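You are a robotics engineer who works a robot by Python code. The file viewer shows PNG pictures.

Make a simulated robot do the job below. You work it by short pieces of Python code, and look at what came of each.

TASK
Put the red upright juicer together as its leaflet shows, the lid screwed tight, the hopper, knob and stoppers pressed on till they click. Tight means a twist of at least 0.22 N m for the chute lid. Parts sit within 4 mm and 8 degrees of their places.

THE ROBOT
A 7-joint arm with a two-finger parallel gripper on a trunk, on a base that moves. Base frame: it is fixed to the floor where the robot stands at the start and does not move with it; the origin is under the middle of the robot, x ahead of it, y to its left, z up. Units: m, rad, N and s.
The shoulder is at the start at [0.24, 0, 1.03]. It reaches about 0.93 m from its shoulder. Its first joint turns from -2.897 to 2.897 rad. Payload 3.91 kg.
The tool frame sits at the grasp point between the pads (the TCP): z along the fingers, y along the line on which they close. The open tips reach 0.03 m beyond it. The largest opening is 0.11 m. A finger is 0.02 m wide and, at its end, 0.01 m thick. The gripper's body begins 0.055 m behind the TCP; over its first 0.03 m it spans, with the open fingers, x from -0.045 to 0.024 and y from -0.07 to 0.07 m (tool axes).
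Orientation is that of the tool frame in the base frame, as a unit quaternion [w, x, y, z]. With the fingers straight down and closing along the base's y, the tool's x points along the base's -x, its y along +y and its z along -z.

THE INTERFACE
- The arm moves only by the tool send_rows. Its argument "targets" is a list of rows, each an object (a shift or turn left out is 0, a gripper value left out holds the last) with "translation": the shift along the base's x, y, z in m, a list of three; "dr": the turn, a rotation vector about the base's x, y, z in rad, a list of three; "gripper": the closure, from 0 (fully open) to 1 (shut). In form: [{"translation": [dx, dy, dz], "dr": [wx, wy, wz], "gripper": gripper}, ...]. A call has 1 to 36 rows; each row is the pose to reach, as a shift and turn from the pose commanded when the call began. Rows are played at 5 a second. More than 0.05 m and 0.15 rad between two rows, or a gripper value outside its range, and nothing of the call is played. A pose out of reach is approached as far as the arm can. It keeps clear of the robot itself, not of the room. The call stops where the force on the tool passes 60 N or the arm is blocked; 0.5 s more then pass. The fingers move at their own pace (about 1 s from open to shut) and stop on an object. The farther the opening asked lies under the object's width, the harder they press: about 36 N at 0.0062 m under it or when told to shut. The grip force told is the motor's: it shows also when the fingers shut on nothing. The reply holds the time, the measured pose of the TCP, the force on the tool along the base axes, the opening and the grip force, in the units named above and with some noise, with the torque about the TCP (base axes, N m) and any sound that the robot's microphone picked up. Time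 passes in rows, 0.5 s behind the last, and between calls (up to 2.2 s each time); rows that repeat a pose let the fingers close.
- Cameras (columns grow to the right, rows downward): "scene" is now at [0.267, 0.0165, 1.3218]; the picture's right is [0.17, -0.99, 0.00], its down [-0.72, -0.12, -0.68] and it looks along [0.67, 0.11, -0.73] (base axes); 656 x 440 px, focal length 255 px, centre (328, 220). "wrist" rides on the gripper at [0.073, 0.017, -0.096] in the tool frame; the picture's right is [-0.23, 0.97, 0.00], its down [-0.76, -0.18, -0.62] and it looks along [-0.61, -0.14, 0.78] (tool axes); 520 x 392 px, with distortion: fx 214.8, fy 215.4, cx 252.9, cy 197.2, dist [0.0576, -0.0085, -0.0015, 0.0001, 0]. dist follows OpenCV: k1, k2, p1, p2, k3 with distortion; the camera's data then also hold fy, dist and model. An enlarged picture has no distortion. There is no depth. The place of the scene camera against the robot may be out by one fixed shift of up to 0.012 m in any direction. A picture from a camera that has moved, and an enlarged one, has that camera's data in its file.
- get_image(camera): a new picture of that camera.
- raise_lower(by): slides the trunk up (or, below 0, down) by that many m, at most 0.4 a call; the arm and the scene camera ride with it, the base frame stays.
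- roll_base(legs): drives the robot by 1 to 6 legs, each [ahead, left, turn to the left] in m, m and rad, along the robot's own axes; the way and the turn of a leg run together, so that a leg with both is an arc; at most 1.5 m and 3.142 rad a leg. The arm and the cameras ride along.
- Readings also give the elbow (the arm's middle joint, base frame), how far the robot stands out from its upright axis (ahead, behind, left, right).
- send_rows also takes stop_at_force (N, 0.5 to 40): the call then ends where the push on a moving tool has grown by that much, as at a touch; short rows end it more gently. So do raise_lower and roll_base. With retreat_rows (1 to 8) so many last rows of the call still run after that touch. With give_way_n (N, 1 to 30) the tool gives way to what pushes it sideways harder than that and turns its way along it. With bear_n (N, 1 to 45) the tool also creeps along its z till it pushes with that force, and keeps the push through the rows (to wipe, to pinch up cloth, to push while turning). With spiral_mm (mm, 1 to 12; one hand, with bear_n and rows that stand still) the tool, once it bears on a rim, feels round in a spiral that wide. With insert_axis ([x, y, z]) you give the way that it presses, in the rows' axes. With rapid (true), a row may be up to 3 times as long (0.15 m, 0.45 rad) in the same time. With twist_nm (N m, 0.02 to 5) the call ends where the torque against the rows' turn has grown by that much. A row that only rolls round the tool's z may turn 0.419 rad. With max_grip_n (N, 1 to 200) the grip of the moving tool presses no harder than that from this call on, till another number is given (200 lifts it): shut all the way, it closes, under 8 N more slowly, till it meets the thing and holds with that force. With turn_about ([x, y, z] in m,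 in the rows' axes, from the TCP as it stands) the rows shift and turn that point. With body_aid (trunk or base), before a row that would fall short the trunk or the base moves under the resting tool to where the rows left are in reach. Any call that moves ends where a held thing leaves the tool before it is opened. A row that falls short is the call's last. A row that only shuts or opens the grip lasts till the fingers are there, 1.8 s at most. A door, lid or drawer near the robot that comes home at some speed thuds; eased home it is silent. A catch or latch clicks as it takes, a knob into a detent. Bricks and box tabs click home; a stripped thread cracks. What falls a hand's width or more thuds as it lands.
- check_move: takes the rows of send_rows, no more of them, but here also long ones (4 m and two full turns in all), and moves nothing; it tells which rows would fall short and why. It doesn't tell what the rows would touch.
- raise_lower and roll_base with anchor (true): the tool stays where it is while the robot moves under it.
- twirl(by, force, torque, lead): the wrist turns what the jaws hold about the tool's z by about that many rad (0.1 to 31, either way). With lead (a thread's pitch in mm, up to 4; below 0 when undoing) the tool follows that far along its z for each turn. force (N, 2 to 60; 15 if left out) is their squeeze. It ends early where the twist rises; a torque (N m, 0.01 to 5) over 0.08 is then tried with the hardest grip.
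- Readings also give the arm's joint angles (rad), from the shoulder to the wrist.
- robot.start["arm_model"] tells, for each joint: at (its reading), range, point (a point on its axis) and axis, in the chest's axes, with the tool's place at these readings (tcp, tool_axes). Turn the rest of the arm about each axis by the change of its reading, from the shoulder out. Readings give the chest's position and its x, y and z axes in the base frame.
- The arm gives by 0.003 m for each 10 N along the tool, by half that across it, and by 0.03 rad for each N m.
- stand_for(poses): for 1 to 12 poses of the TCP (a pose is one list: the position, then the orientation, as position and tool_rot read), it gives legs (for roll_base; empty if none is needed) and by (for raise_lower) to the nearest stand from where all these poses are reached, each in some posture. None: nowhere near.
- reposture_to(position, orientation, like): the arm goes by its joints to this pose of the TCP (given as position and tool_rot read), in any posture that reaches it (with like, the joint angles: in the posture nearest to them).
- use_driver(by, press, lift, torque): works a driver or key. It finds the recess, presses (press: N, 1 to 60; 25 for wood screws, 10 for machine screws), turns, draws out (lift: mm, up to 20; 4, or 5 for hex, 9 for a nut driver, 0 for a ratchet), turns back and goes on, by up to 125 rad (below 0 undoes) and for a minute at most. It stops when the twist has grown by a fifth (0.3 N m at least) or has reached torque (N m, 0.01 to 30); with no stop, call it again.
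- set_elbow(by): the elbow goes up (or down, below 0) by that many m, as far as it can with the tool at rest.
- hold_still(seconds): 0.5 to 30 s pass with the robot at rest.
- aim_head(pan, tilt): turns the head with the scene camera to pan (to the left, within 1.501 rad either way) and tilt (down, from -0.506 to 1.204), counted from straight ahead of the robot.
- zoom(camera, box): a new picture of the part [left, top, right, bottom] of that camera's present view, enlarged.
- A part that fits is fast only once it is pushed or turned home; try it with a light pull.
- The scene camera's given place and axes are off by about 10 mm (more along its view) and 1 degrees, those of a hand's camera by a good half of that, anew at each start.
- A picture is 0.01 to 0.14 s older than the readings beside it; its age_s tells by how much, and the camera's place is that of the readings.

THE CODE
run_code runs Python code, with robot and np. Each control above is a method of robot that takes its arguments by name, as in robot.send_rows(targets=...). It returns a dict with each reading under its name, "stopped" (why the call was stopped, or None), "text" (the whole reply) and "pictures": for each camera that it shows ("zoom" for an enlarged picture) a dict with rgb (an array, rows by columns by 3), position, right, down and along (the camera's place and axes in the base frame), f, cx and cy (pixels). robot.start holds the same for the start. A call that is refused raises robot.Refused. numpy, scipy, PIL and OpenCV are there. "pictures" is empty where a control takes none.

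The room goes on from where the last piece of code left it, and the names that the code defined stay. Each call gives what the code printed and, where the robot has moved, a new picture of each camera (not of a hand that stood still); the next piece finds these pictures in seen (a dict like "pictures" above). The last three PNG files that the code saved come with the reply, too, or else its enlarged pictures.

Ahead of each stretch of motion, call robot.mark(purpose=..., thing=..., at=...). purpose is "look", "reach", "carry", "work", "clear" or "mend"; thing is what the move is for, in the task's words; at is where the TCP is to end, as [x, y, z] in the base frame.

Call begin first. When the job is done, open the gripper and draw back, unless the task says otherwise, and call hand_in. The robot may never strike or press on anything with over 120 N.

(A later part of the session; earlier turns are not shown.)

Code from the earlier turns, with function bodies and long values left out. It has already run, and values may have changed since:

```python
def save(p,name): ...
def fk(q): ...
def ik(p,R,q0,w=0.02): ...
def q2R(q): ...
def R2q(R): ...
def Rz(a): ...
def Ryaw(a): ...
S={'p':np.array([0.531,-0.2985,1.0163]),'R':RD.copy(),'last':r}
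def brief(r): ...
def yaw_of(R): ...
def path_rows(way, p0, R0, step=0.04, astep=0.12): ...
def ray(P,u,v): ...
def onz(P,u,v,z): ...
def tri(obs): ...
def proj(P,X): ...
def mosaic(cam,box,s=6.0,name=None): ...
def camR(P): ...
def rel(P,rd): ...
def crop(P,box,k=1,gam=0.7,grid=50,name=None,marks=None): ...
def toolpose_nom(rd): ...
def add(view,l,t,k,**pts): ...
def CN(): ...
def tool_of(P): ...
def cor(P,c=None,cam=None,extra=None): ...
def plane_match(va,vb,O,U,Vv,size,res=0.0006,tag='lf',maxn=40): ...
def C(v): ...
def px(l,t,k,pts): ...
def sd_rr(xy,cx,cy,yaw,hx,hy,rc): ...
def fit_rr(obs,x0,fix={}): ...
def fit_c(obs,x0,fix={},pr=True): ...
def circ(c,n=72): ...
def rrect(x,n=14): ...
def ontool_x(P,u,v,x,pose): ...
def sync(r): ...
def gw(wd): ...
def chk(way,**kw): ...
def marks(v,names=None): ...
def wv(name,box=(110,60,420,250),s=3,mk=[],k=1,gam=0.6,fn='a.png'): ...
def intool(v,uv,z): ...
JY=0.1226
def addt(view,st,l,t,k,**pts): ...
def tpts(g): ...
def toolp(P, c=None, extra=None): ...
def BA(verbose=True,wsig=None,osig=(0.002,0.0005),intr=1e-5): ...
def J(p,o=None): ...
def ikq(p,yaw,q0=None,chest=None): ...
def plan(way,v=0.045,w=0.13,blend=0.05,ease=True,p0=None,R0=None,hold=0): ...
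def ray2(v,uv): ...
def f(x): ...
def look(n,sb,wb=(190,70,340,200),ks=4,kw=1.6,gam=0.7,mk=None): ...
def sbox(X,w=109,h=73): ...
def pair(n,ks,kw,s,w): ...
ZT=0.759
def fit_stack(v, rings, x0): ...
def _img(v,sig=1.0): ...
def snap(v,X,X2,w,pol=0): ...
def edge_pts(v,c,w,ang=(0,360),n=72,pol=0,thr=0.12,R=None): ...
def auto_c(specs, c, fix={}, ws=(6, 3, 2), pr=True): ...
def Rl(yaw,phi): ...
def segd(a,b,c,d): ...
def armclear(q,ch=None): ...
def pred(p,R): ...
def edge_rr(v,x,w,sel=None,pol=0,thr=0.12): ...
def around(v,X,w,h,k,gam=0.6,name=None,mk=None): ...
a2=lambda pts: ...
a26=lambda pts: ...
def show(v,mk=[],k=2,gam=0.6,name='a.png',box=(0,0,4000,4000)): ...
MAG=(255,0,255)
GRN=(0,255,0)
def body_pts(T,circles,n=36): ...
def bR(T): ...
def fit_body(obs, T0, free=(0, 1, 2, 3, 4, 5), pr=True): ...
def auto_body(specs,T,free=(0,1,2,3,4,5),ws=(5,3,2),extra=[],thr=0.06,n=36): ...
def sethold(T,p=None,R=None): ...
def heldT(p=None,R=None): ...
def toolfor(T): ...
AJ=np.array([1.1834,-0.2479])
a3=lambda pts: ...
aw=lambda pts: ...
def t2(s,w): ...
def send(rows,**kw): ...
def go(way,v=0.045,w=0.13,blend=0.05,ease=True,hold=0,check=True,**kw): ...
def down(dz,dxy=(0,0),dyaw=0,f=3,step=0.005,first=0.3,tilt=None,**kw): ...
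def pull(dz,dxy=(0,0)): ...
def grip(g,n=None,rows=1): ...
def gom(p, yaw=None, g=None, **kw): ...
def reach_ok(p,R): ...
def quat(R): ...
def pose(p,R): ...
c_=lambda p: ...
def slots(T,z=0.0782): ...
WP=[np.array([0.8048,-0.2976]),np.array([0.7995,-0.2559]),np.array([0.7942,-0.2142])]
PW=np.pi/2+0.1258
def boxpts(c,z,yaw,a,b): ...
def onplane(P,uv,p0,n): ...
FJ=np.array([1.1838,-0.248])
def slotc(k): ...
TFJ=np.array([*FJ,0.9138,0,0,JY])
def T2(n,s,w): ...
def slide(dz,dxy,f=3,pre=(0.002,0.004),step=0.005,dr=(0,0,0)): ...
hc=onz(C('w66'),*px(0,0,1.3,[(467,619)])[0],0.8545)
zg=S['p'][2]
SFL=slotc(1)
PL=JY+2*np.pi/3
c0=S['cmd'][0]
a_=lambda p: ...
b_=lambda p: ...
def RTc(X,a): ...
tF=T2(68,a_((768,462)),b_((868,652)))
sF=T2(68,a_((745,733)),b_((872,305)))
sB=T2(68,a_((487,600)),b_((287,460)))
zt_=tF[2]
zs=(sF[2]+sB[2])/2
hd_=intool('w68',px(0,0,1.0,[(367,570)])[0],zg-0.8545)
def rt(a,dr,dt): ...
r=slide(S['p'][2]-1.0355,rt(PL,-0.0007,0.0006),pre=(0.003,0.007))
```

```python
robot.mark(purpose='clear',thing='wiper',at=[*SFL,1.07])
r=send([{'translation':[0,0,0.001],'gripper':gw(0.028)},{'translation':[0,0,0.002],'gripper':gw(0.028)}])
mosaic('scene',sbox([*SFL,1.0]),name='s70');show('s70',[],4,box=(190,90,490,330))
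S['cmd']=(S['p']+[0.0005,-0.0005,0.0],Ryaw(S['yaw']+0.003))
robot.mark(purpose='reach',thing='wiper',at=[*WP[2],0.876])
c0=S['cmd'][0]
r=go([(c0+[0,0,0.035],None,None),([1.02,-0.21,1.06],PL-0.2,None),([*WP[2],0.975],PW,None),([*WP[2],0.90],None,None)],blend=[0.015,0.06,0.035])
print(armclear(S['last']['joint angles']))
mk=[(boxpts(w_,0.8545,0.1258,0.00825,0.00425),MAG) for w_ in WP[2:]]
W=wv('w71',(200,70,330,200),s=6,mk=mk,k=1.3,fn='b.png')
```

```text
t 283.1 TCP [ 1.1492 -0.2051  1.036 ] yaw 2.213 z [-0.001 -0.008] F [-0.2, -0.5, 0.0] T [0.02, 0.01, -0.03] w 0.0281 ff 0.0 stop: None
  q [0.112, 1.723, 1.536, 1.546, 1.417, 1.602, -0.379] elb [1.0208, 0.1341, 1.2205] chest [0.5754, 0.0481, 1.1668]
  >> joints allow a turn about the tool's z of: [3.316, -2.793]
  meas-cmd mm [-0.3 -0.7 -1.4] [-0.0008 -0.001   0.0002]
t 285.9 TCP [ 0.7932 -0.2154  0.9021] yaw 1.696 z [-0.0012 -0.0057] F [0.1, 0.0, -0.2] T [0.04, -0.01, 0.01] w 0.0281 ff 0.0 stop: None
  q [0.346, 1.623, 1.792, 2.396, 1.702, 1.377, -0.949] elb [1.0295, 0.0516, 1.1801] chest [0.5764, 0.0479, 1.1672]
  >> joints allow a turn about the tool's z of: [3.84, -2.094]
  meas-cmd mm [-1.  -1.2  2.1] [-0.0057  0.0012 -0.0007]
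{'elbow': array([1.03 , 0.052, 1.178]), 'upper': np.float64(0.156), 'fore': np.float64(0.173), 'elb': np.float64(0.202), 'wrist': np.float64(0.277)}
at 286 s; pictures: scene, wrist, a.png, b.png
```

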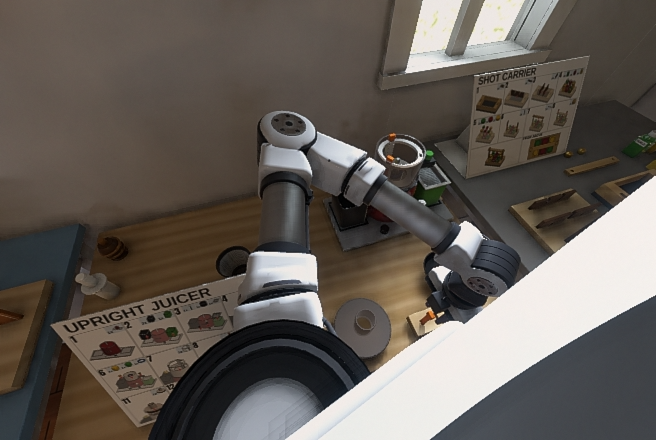

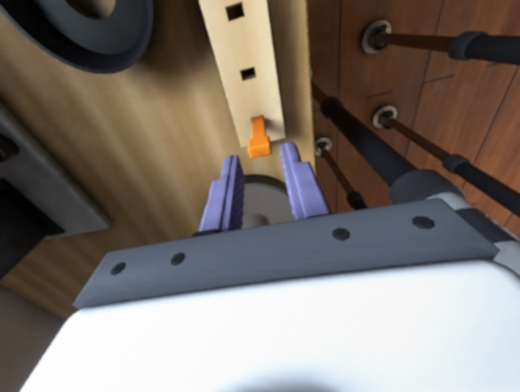

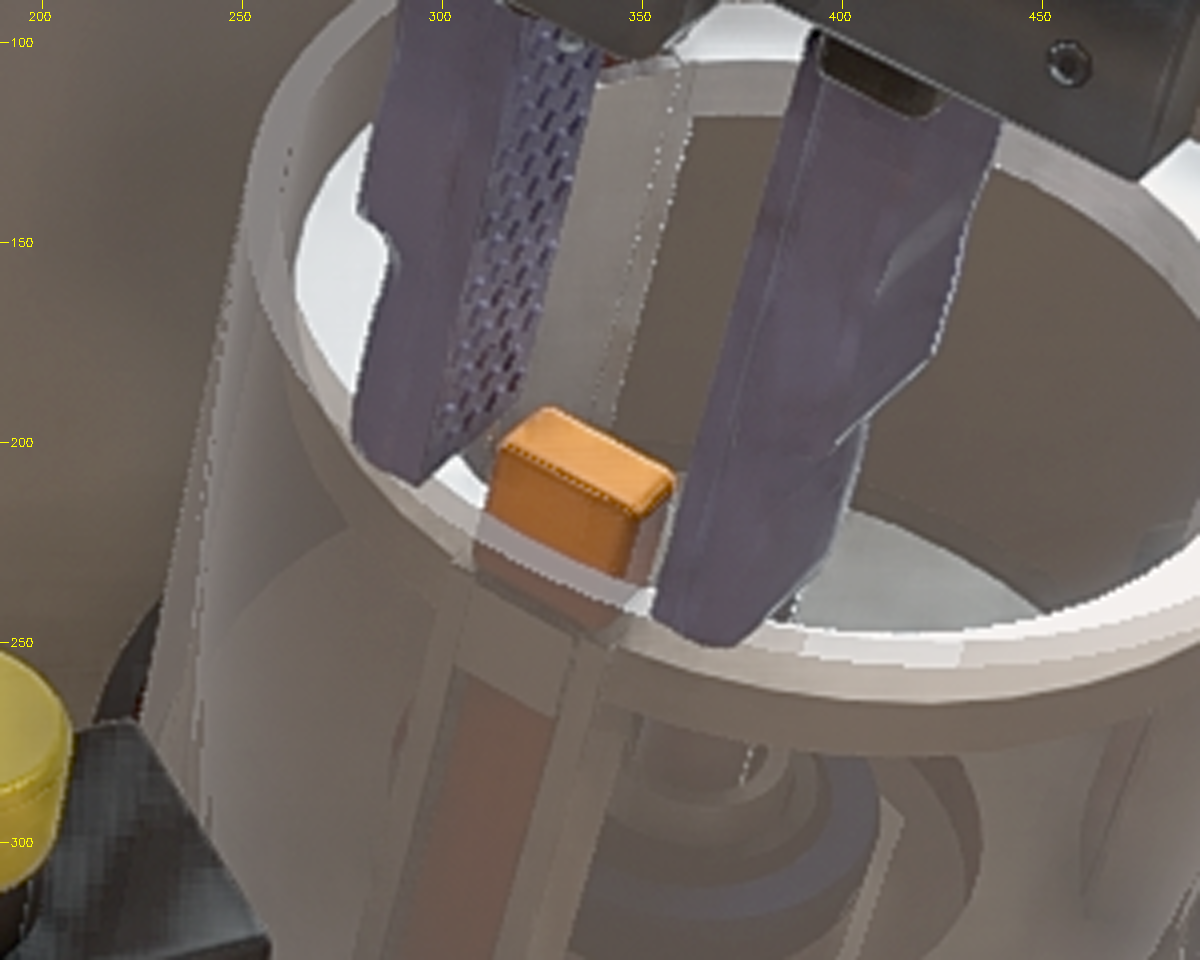

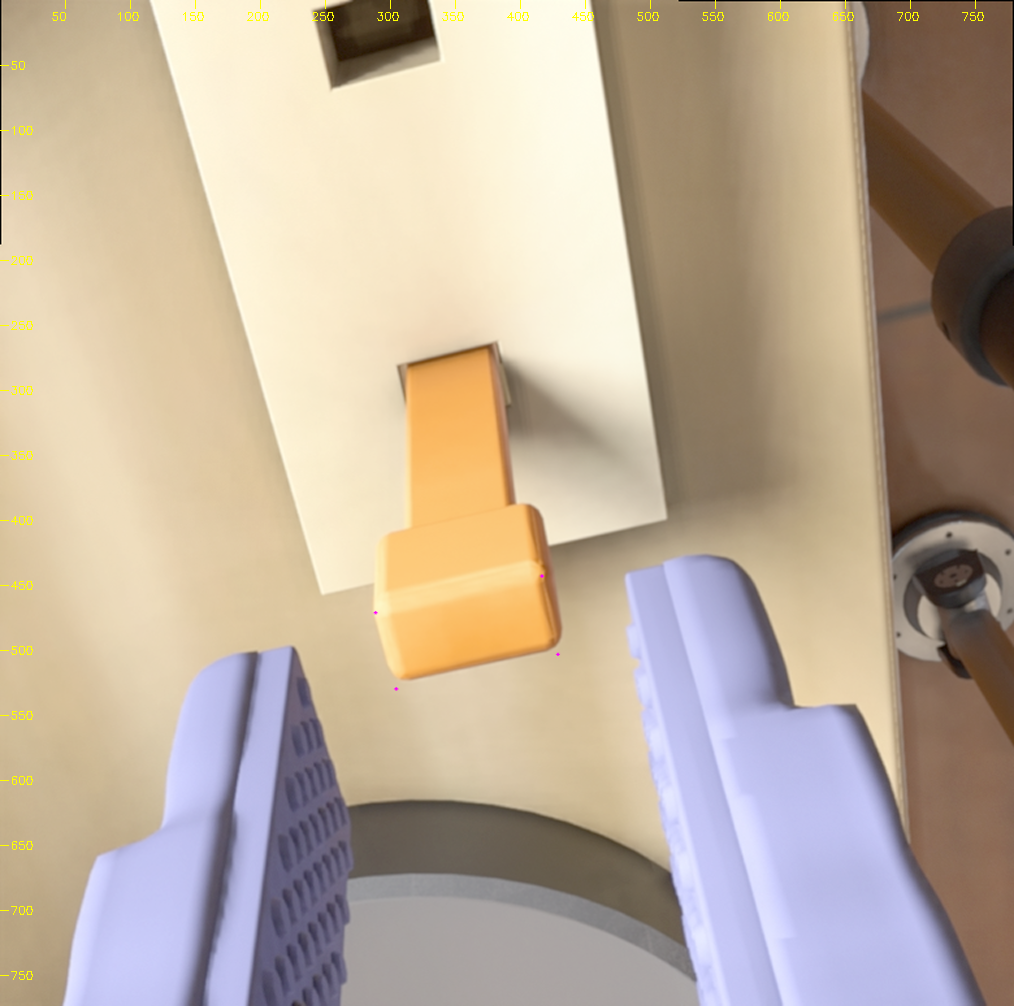

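```python
hc=onz(C('w71'),*px(0,0,1.3,[(468,620)])[0],0.8545);print(hc)
r=gom([hc[0],hc[1],0.8765],PW,v=0.012)
r=grip(1.0,25)
W=wv('w72',(200,70,330,200),s=6,k=1.0,fn='c.png')
assert 0.016<r['width']<0.0185
zg=S['p'][2];SFR=slotc(2);AR=JY-2*np.pi/3;PRr=AR+np.pi
robot.mark(purpose='carry',thing='wiper',at=[*SFR,1.037])
c0=S['cmd'][0]
r=go([(c0+[0,0,0.045],None,None),(c0+[0.004,0,0.13],None,None),([1.04,-0.28,1.14],PRr+0.1,None),([*SFR,1.138],PRr,None),([*SFR,1.118],None,None)],v=0.04,blend=[0.0,0.06,0.05,0.014])
W=wv('w73',(200,70,330,200),s=6,k=1.5,fn='b.png');M=mosaic('scene',sbox([*SFR,1.02]),name='s73')
around('s73',[*SFR,1.0],110,110,10,gam=0.7,name='a.png');around('w73',[*SFR,0.995],150,130,8,gam=0.8,name='b.png');
```

```text
[ 0.794  -0.2156  0.8545]
t 286.9 TCP [ 0.7946 -0.2138  0.8758] yaw 1.696 z [-0.0022 -0.0048] F [-0.1, 0.1, 0.4] T [0.02, 0.0, 0.04] w 0.0281 ff 0.0 stop: None
  q [0.354, 1.59, 1.864, 2.381, 1.777, 1.349, -0.953] elb [1.032, 0.0505, 1.1655] chest [0.5764, 0.048, 1.1672]
  >> joints allow a turn about the tool's z of: [4.014, -2.094]
  meas-cmd mm [-0.3  0.6  1.4] [-0.0048  0.0022 -0.0004]
t 288.1 TCP [ 0.7946 -0.2139  0.8758] yaw 1.696 z [-0.0018 -0.0053] F [0.2, 0.4, -0.1] T [-0.01, -0.01, 0.02] w 0.0169 ff 23.4 stop: None
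  q [0.354, 1.592, 1.864, 2.381, 1.777, 1.349, -0.953] elb [1.032, 0.0505, 1.1655] chest [0.5764, 0.048, 1.1671]
  >> mean force: [-0.12, 0.04, 0.21]
  >> joints allow a turn about the tool's z of: [4.014, -2.094]
t 291.8 TCP [ 1.1627 -0.2977  1.1175] yaw 1.172 z [-0.0039 -0.0044] F [-0.9, -0.5, -0.5] T [0.01, -0.01, -0.02] w 0.0169 ff 23.3 stop: None
  q [0.424, 1.778, 1.435, 1.141, 1.431, 1.775, 0.73] elb [1.017, 0.0226, 1.2453] chest [0.575, 0.0483, 1.1657]
  >> joints allow a turn about the tool's z of: [2.269, -3.84]
  meas-cmd mm [ 0.2  0.5 -0.5] [-0.0044  0.0039  0.0022]
s73 l,t 257 200 k 10
w73 l,t 277 218 k 8
at 292 s; pictures: scene, wrist, c.png, a.png, b.png
```

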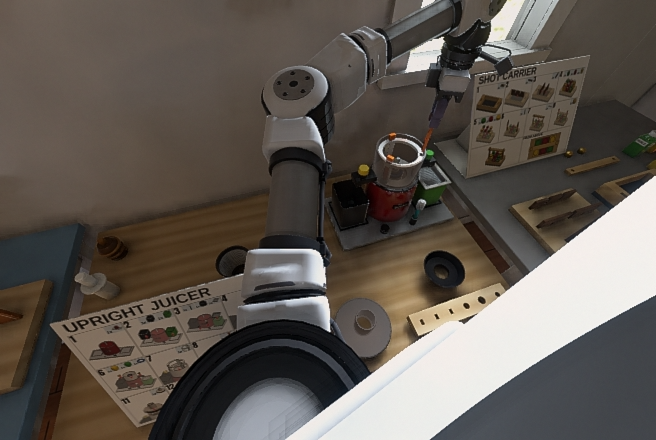

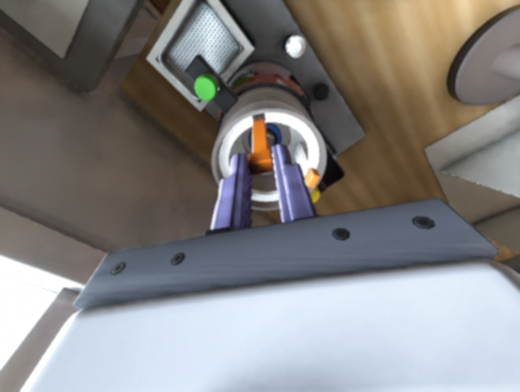

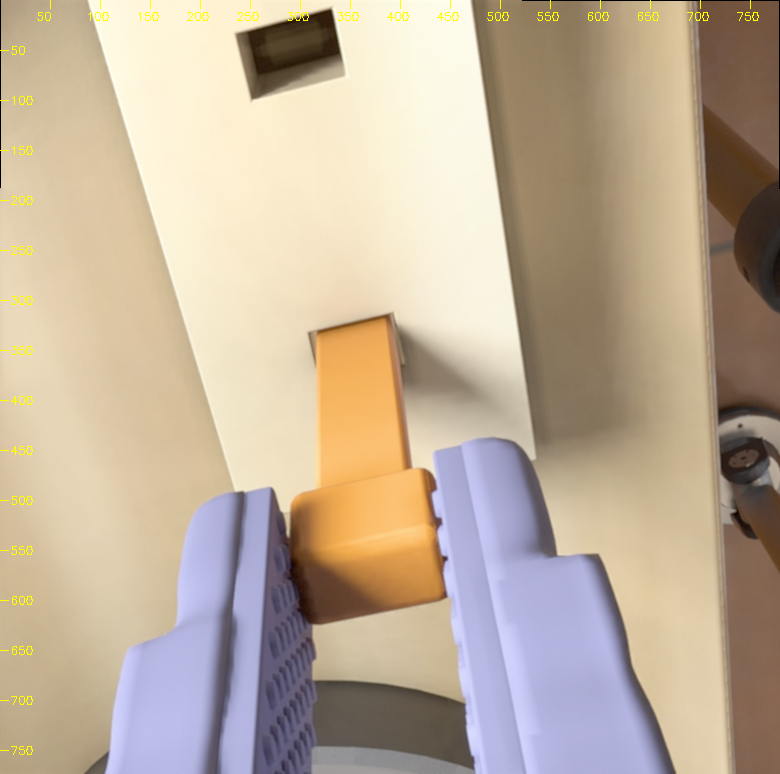

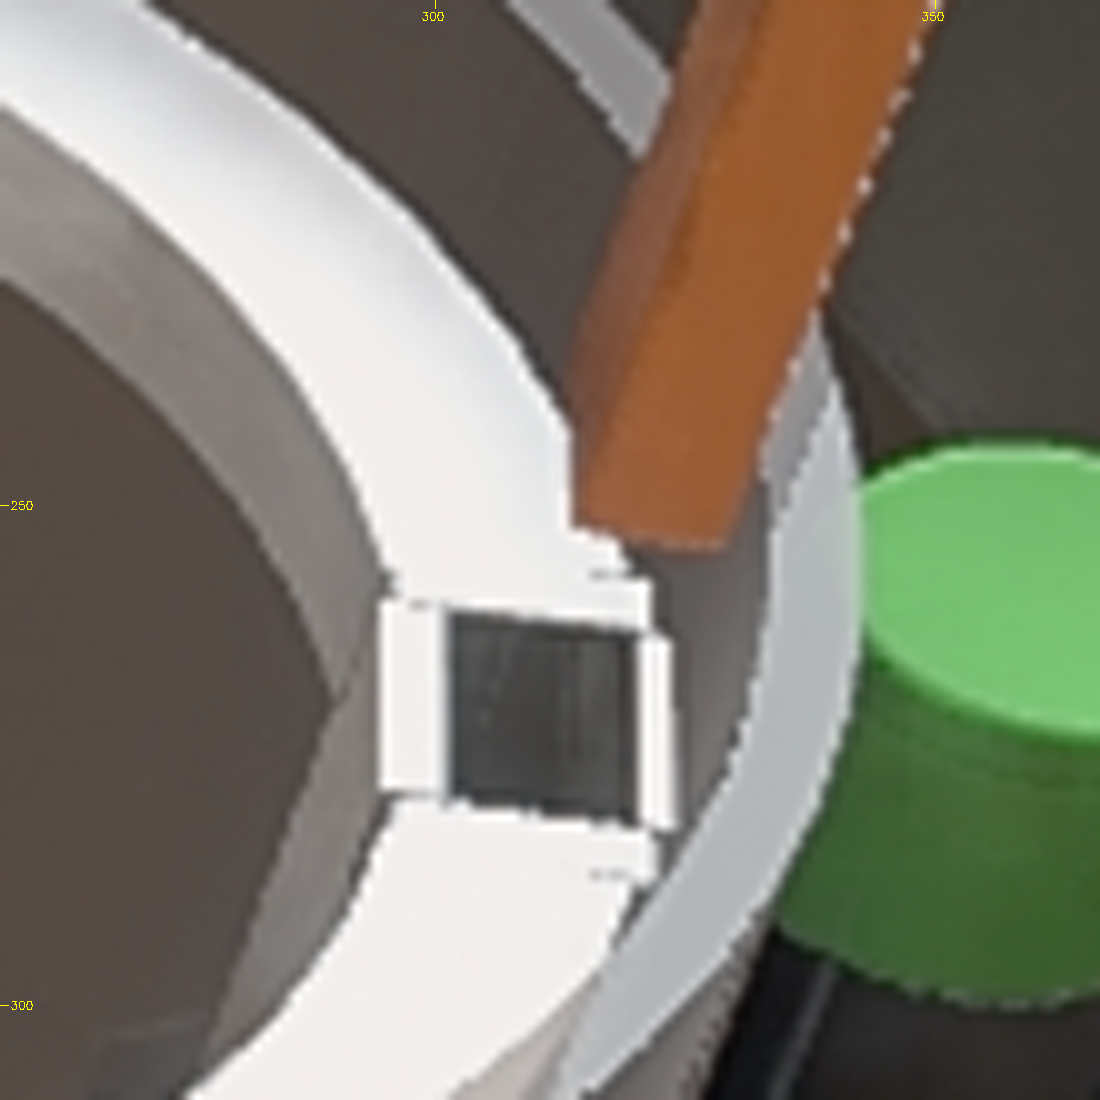

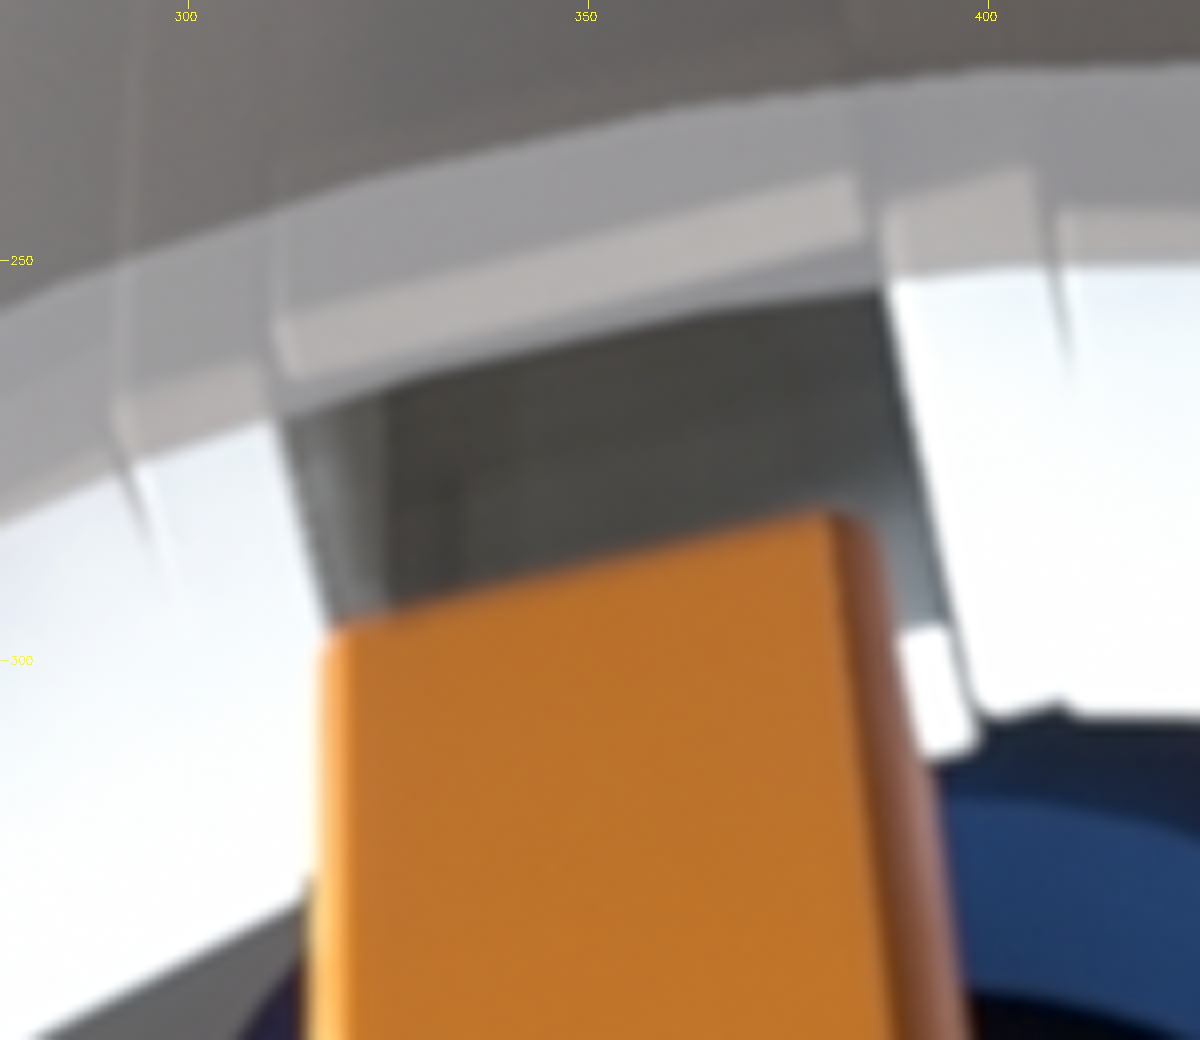

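```python
a_=lambda p:px(257,200,10,[p])[0];b_=lambda p:px(277,218,8,[p])[0]
tF=T2(73,a_((724,552)),b_((872,500)));sF=T2(73,a_((640,826)),b_((872,238)));sB=T2(73,a_((640,630)),b_((280,385)))
print('tip outer front',RTc(tF,AR),tF[2].round(4),'slot',RTc(sF,AR),sF[2].round(4),RTc(sB,AR),sB[2].round(4))
zt_=tF[2];zs=(sF[2]+sB[2])/2
print('scene tip',[RTc(onz(C('s73'),*a_(p),zt_),AR) for p in [(573,528),(724,552),(568,370)]],'slot',[RTc(onz(C('s73'),*a_(p),zs),AR) for p in [(447,607),(640,630),(447,800),(640,826)]])
print('wrist tip',[RTc(onz(C('w73'),*b_(p),zt_),AR) for p in [(322,628),(872,500)]],'slot',[RTc(onz(C('w73'),*b_(p),zs),AR) for p in [(280,385),(872,238),(955,622)]])
print('TCP',RTc(S['p'],AR),S['p'][2]-zt_)
hd_=intool('w73',px(0,0,1.0,[(368,572)])[0],zg-0.8545);print('head',RTc(S['p']+S['R']@hd_,AR))
```

```text
tip outer front [58.58 -6.29] 1.0072 slot [59.37 -7.04] 0.9927 [59.33  5.99] 0.9929
scene tip [array([52.82, -6.78]), array([59.25, -6.99]), array([52.59,  3.88])] slot [array([51.58,  5.18]), array([60.04,  5.45]), array([51.66, -7.93]), array([60.03, -7.85])]
wrist tip [array([57.78,  5.6 ]), array([57.74, -5.91])] slot [array([58.47,  6.4 ]), array([58.57, -6.67]), array([50.15, -6.83])]
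TCP [53.97 -0.01] 0.11022515535820254
head [55.36  0.22]
at 292 s; pictures: none, as the robot has not moved
```

```python
robot.mark(purpose='work',thing='wiper',at=[*SFR,1.036])
r=slide(S['p'][2]-1.0357,rt(AR,-0.0002,0.0),pre=(0.003,0.007))
W=wv('w74',(200,70,330,200),s=6,k=1.3,fn='b.png');M=mosaic('scene',sbox([*SFR,1.0]),name='s74');show('s74',[],5,box=(150,110,450,330))
around('s32',[1.0166,0.2293,0.81],420,420,2,name='c.png') if False else around('s2',[1.0166,0.2293,0.81],420,420,2.5,name='c.png');
```

```text
t 295.6 TCP [ 1.1621 -0.2973  1.0367] yaw 1.173 z [-0.0041 -0.0043] F [1.1, -0.2, 0.1] T [0.01, -0.01, 0.01] w 0.0169 ff 23.6 stop: None
  q [0.391, 1.672, 1.504, 1.234, 1.492, 1.662, 0.693] elb [1.0229, 0.0358, 1.205] chest [0.5751, 0.0482, 1.1657]
  >> joints allow a turn about the tool's z of: [2.269, -3.665]
  meas-cmd mm [-0.5  0.7  0.5] [-0.0043  0.0041  0.0035]
s2 l,t 880 337 k 2.5
at 296 s; pictures: scene, wrist, b.png, a.png, c.png
```

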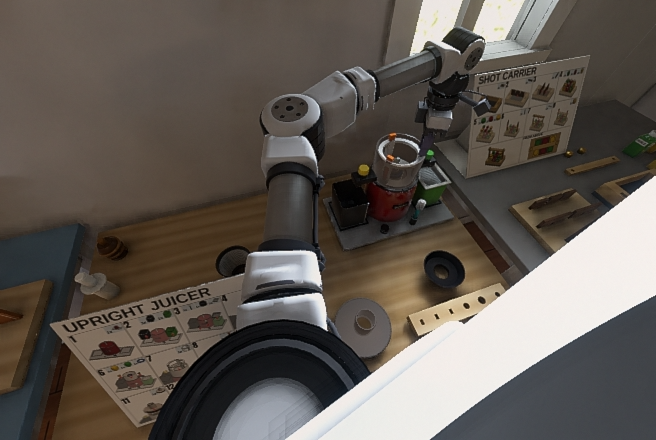

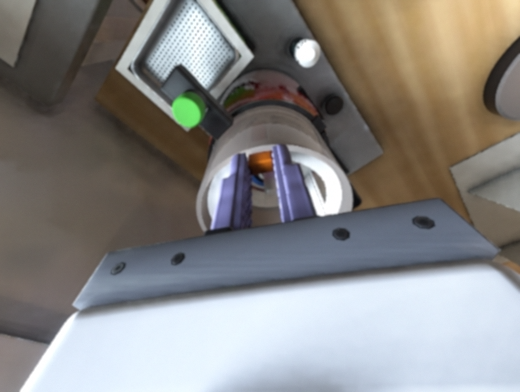

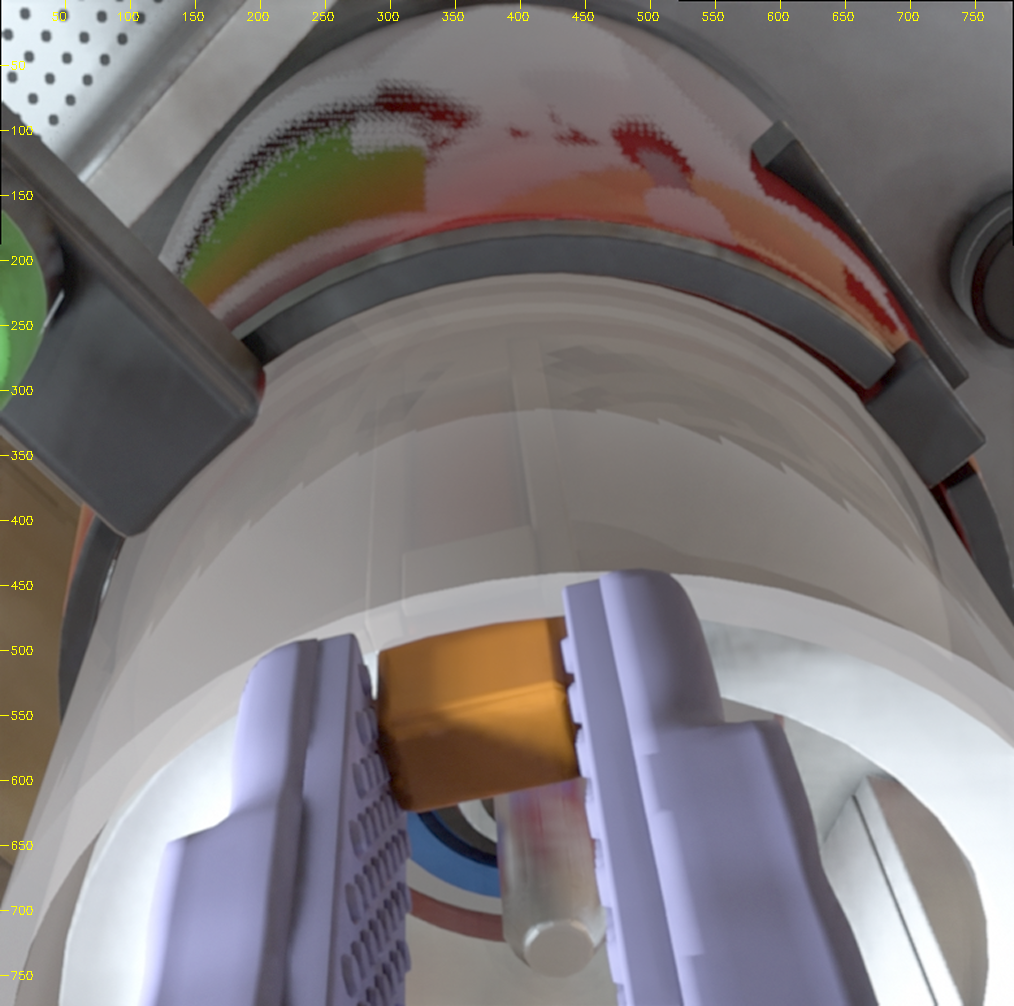

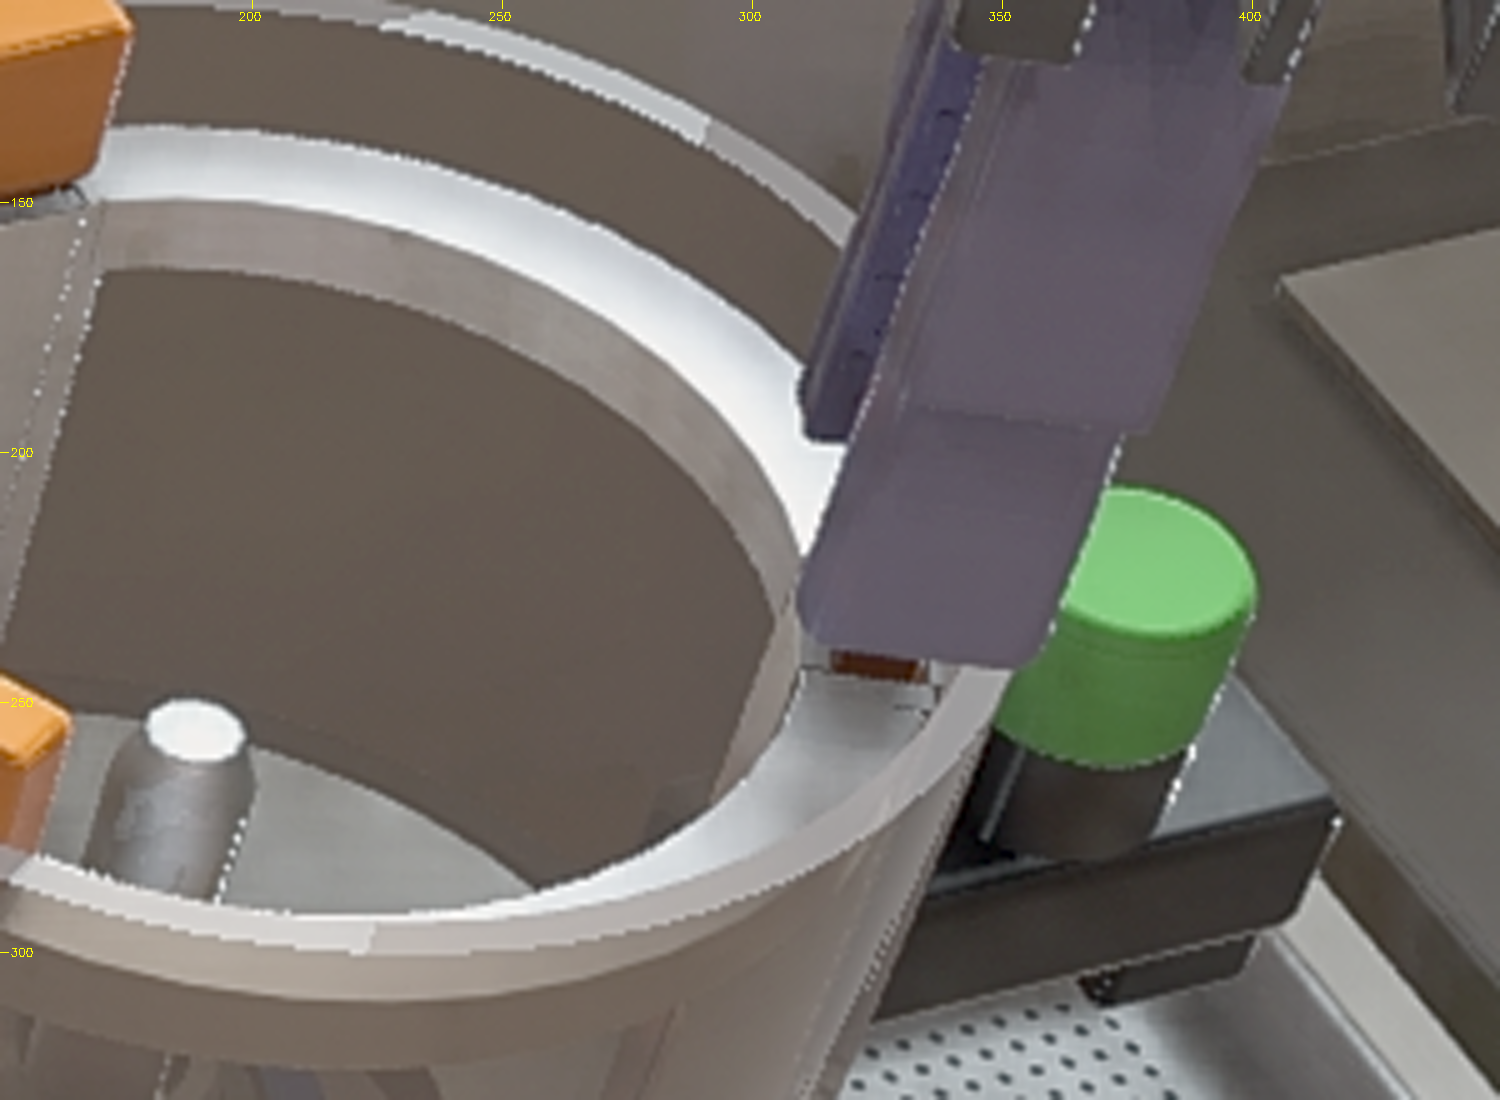

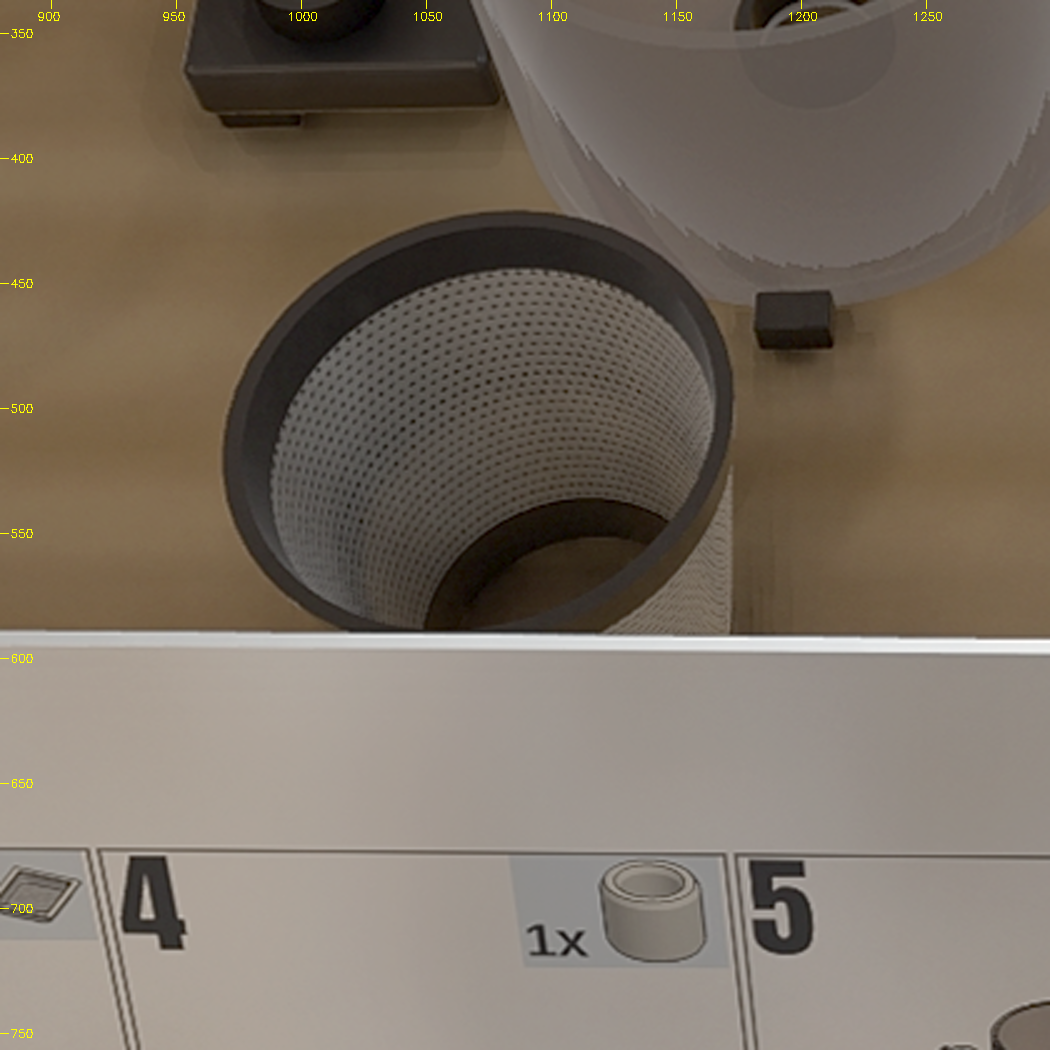

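```python
aw=lambda pts:px(0,0,1.2,pts)
print('bottom outer');fit_c([('w26',aw([(470,514),(540,538),(600,610),(618,680)]))],[1.0166,0.2293,ZT,0.034],fix={'z':ZT,'cx':1.0166,'cy':0.2293})
print('bottom inner');fit_c([('w26',aw([(392,620),(420,695),(510,742),(570,727)]))],[1.0166,0.2293,ZT,0.03],fix={'z':ZT,'cx':1.0166,'cy':0.2293})
print('rim inner');fit_c([('w26',aw([(162,700),(320,550),(430,961),(598,800)]))],[1.0166,0.2293,0.8496,0.042],fix={'z':0.8496})
SC=np.array([1.0166,0.2293]);PSt=JY+2*np.pi/3
robot.mark(purpose='clear',thing='wiper',at=[*SFR,1.07])
r=send([{'translation':[0,0,0.001],'gripper':gw(0.028)},{'translation':[0,0,0.002],'gripper':gw(0.028)}])
robot.mark(purpose='reach',thing='strainer',at=[*SC,0.872])
c0=S['cmd'][0]
r=go([(c0+[0,0,0.04],None,None),([1.09,0.0,1.07],1.8,gw(0.104)),([SC[0]+0.008,SC[1],1.0],PSt,None),([*SC,0.925],None,None)],blend=[0.018,0.08,0.04])
print(armclear(S['last']['joint angles']),pred([*SC,0.872],Ryaw(PSt)))
mk=[(circ([*SC,0.8496,0.0453],36),MAG)]
W=wv('w75',(130,20,400,230),s=4,mk=mk,k=1.3,fn='b.png');M=mosaic('scene',sbox([*AJ,0.98]),name='s75');show('s75',[],2.4)
```

```text
bottom outer
{'cx': 1.0166, 'cy': 0.2293, 'z': 0.759, 'r': 0.0293} res [ 0.6 -0.6 -1.2  1.2]
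bottom inner
{'cx': 1.0166, 'cy': 0.2293, 'z': 0.759, 'r': 0.0261} res [ 0.2  0.4 -0.6 -0.1]
rim inner
{'cx': 1.0171, 'cy': 0.2291, 'z': 0.8496, 'r': 0.0418} res [ 0.1 -0.1 -0.1  0.1]
t 296.7 TCP [ 1.1607 -0.2969  1.0384] yaw 1.163 z [-0.0052 -0.0038] F [0.2, 0.6, 0.7] T [0.02, -0.03, 0.0] w 0.028 ff 0.0 stop: None
  q [0.391, 1.674, 1.503, 1.232, 1.491, 1.665, 0.702] elb [1.0242, 0.0342, 1.2036] chest [0.575, 0.0483, 1.1657]
  >> joints allow a turn about the tool's z of: [2.269, -3.665]
  meas-cmd mm [-1.9  1.1  0.2] [-0.0038  0.0052 -0.0067]
t 300.6 TCP [1.0161 0.2306 0.9253] yaw 2.210 z [-0.0022 -0.0006] F [0.9, 0.2, -0.9] T [-0.02, 0.01, 0.0] w 0.1043 ff 0.0 stop: None
  q [-1.168, 1.447, 1.607, 2.234, 1.689, 1.62, 0.22] elb [0.7198, 0.4361, 1.121] chest [0.5746, 0.0484, 1.1643]
  >> joints allow a turn about the tool's z of: [2.793, -3.316]
  meas-cmd mm [-0.5  1.3  0.3] [-0.0006  0.0022 -0.0065]
{'elbow': array([0.72 , 0.438, 1.119]), 'upper': np.float64(0.203), 'fore': np.float64(0.1), 'elb': np.float64(0.173), 'wrist': np.float64(0.137)} (array([-1.17,  1.38,  1.73,  2.21,  1.82,  1.55,  0.23]), {'elbow': array([0.719, 0.434, 1.092]), 'upper': np.float64(0.195), 'fore': np.float64(0.058), 'elb': np.float64(0.161), 'wrist': np.float64(0.132)})
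at 301 s; pictures: scene, wrist, b.png, a.png
```

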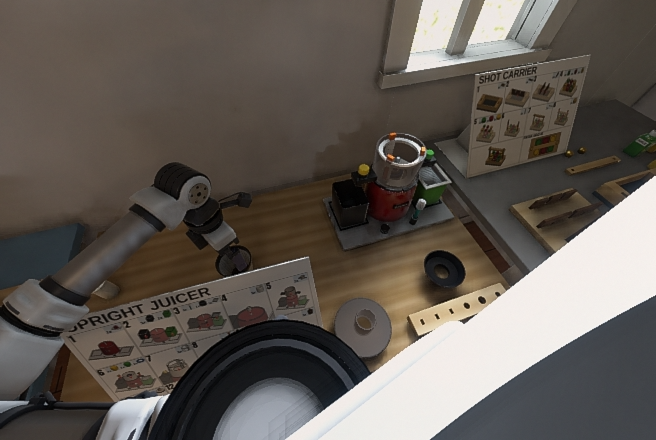

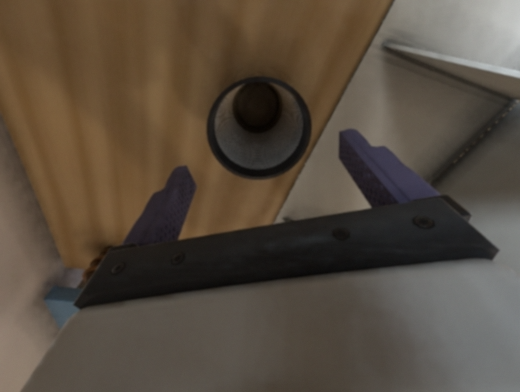

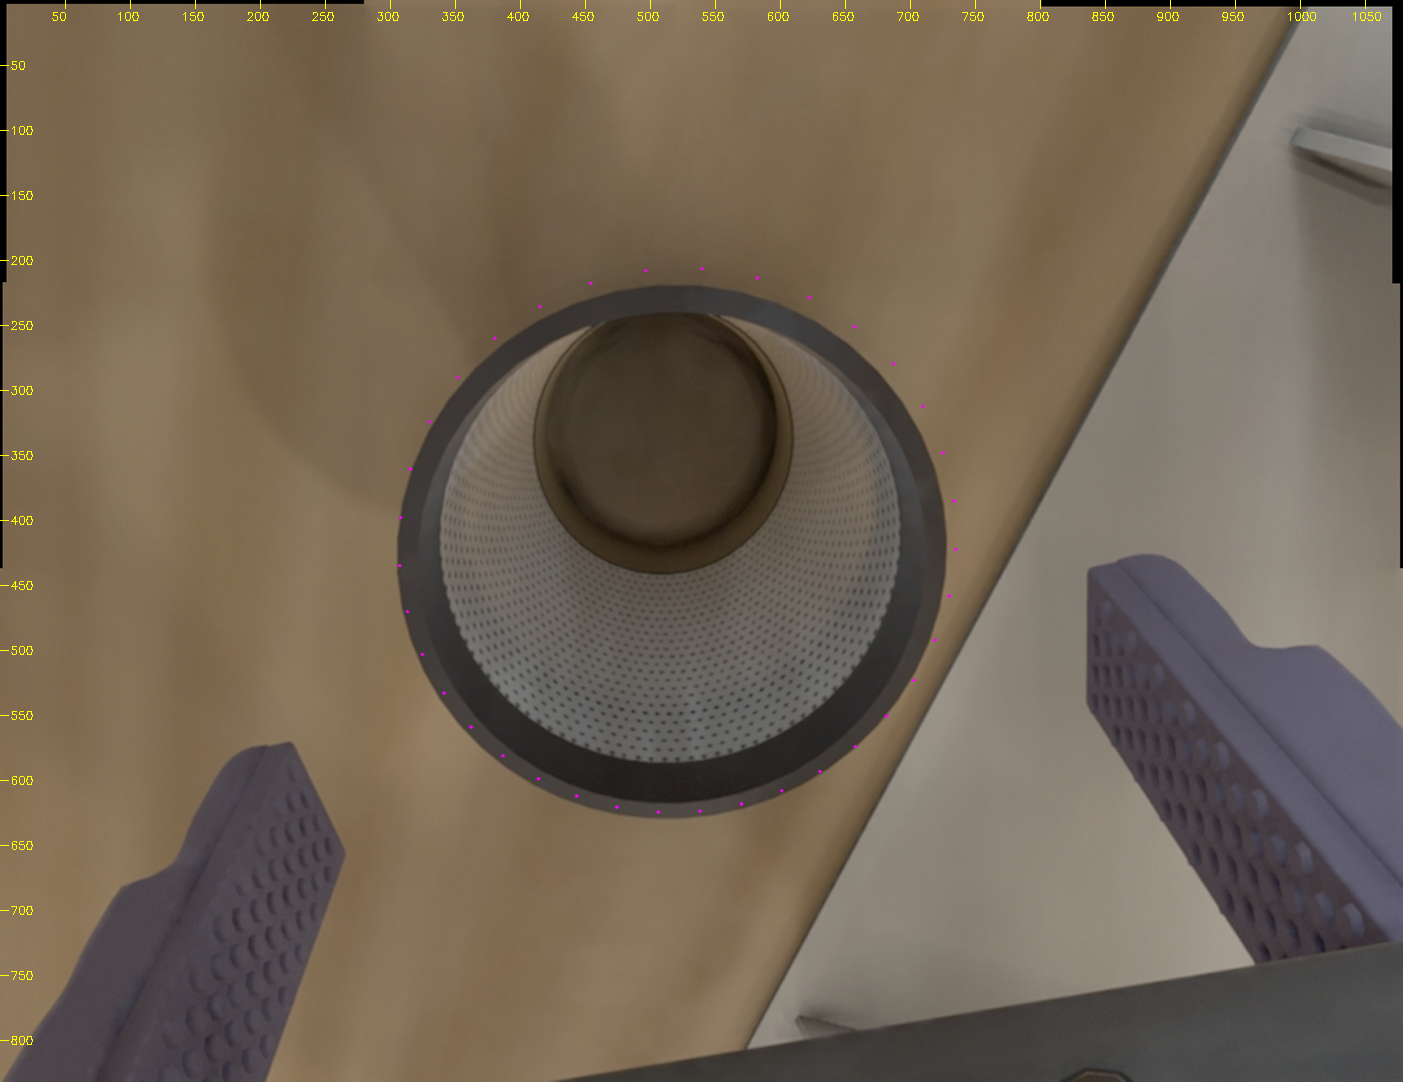

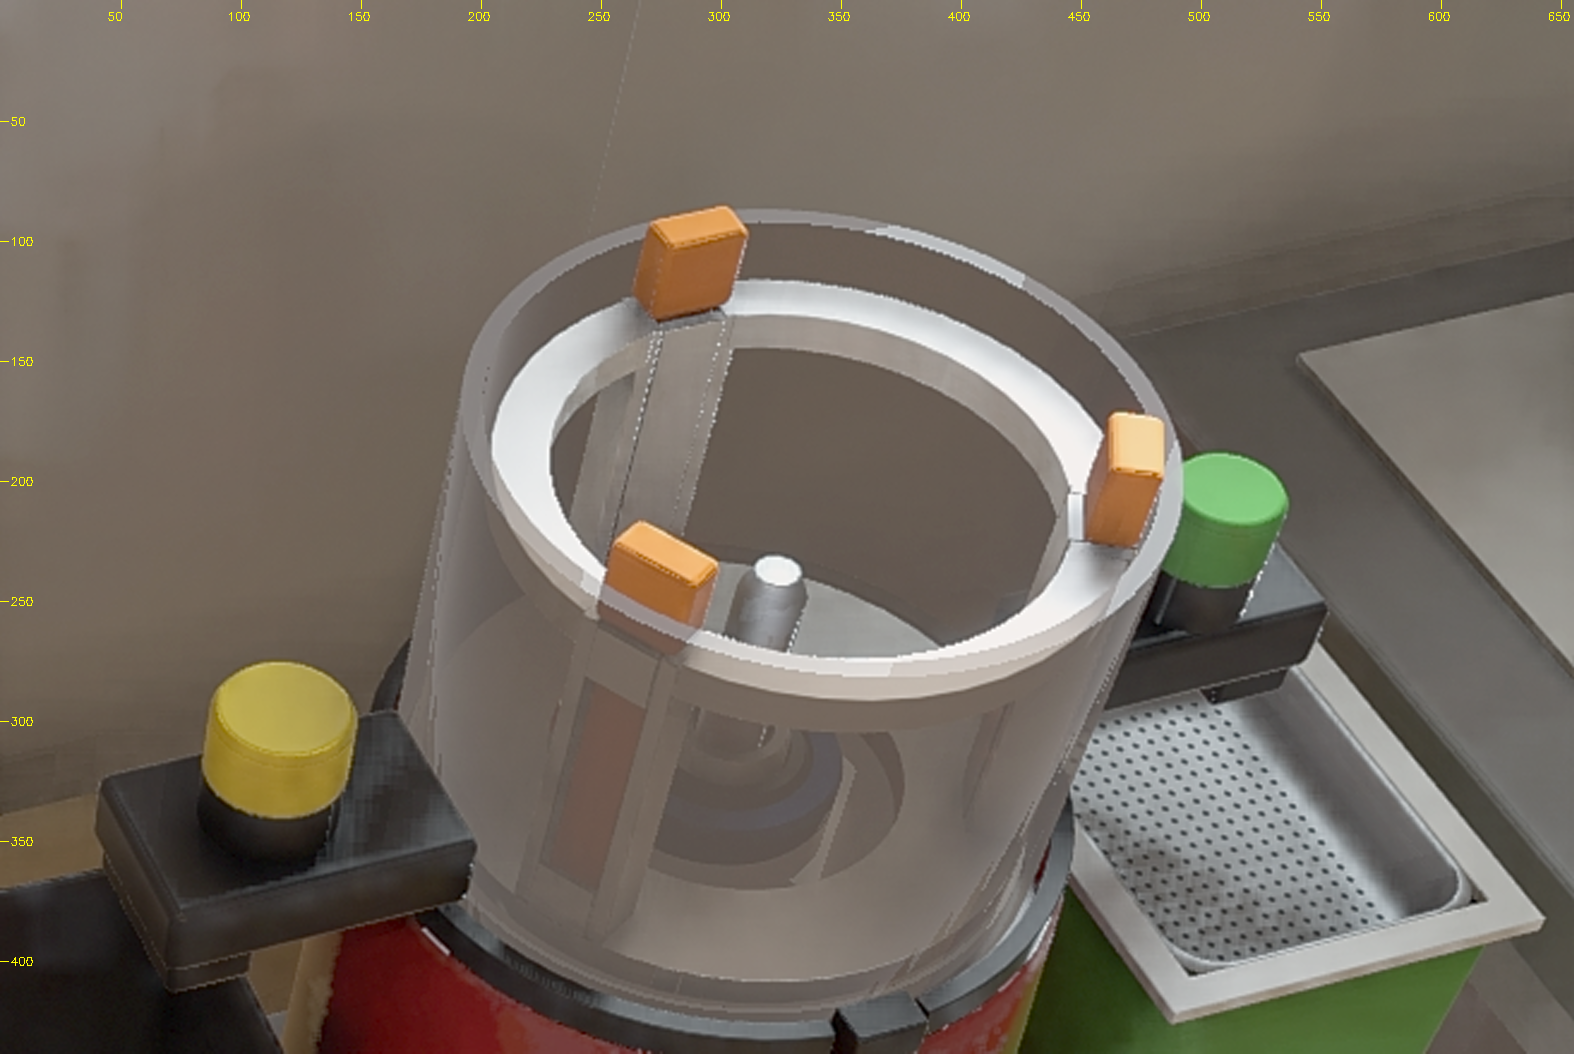

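```python
r=sync(robot.set_elbow(by=0.15));print(armclear(S['last']['joint angles']));print(pred([*SC,0.872],Ryaw(PSt)))
W=wv('w76',(150,40,370,210),s=5);M=mosaic('scene',sbox([*SC,0.85]),name='s76')
sw=auto_c([('w76',(0,360),1)],[SC[0]-0.001,SC[1]+0.002,0.8496,0.0453],fix={'z':0.8496},ws=(8,4,2))
sbi=auto_c([('w76',(30,230),1)],[*sw[:2],0.768,0.027],fix={'cx':sw[0],'cy':sw[1]},ws=(10,5,2))
ss=auto_c([('s76',(-70,-10),1),('s76',(170,260),1)],[*SC,0.8496,0.0453],fix={'z':0.8496,'r':sw[3]},ws=(4,3,2))
show('w76',[(circ(sw,36),MAG),(circ(sbi,36),GRN)],1.3,name='b.png');show('s76',[(circ(ss,36),MAG)],2)
```

```text
t 301.9 TCP [1.0164 0.2286 0.9262] yaw 2.211 z [-0.0018 -0.0005] F [0.0, -0.5, 0.0] T [0.0, 0.04, -0.02] w 0.1043 ff 0.2 stop: None
  q [-1.096, 1.883, 1.843, 2.234, 1.478, 1.171, 0.211] elb [0.7449, 0.4224, 1.2713] chest [0.5752, 0.0489, 1.1676]
{'elbow': array([0.744, 0.423, 1.269]), 'upper': np.float64(0.27), 'fore': np.float64(0.162), 'elb': np.float64(0.275), 'wrist': np.float64(0.137)}
(array([-1.05,  1.8 ,  1.97,  2.21,  1.62,  1.12,  0.16]), {'elbow': array([0.759, 0.427, 1.237]), 'upper': np.float64(0.261), 'fore': np.float64(0.122), 'elb': np.float64(0.239), 'wrist': np.float64(0.132)})
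{'cx': 1.0168, 'cy': 0.2305, 'z': 0.8496, 'r': 0.0453} res rms 0.04 n 72
{'cx': 1.0168, 'cy': 0.2305, 'z': 0.7684, 'r': 0.0291} res rms 0.05 n 72
{'cx': 1.016, 'cy': 0.229, 'z': 0.8496, 'r': 0.0453} res rms 0.16 n 116
at 302 s; pictures: scene, wrist, b.png, a.png
```

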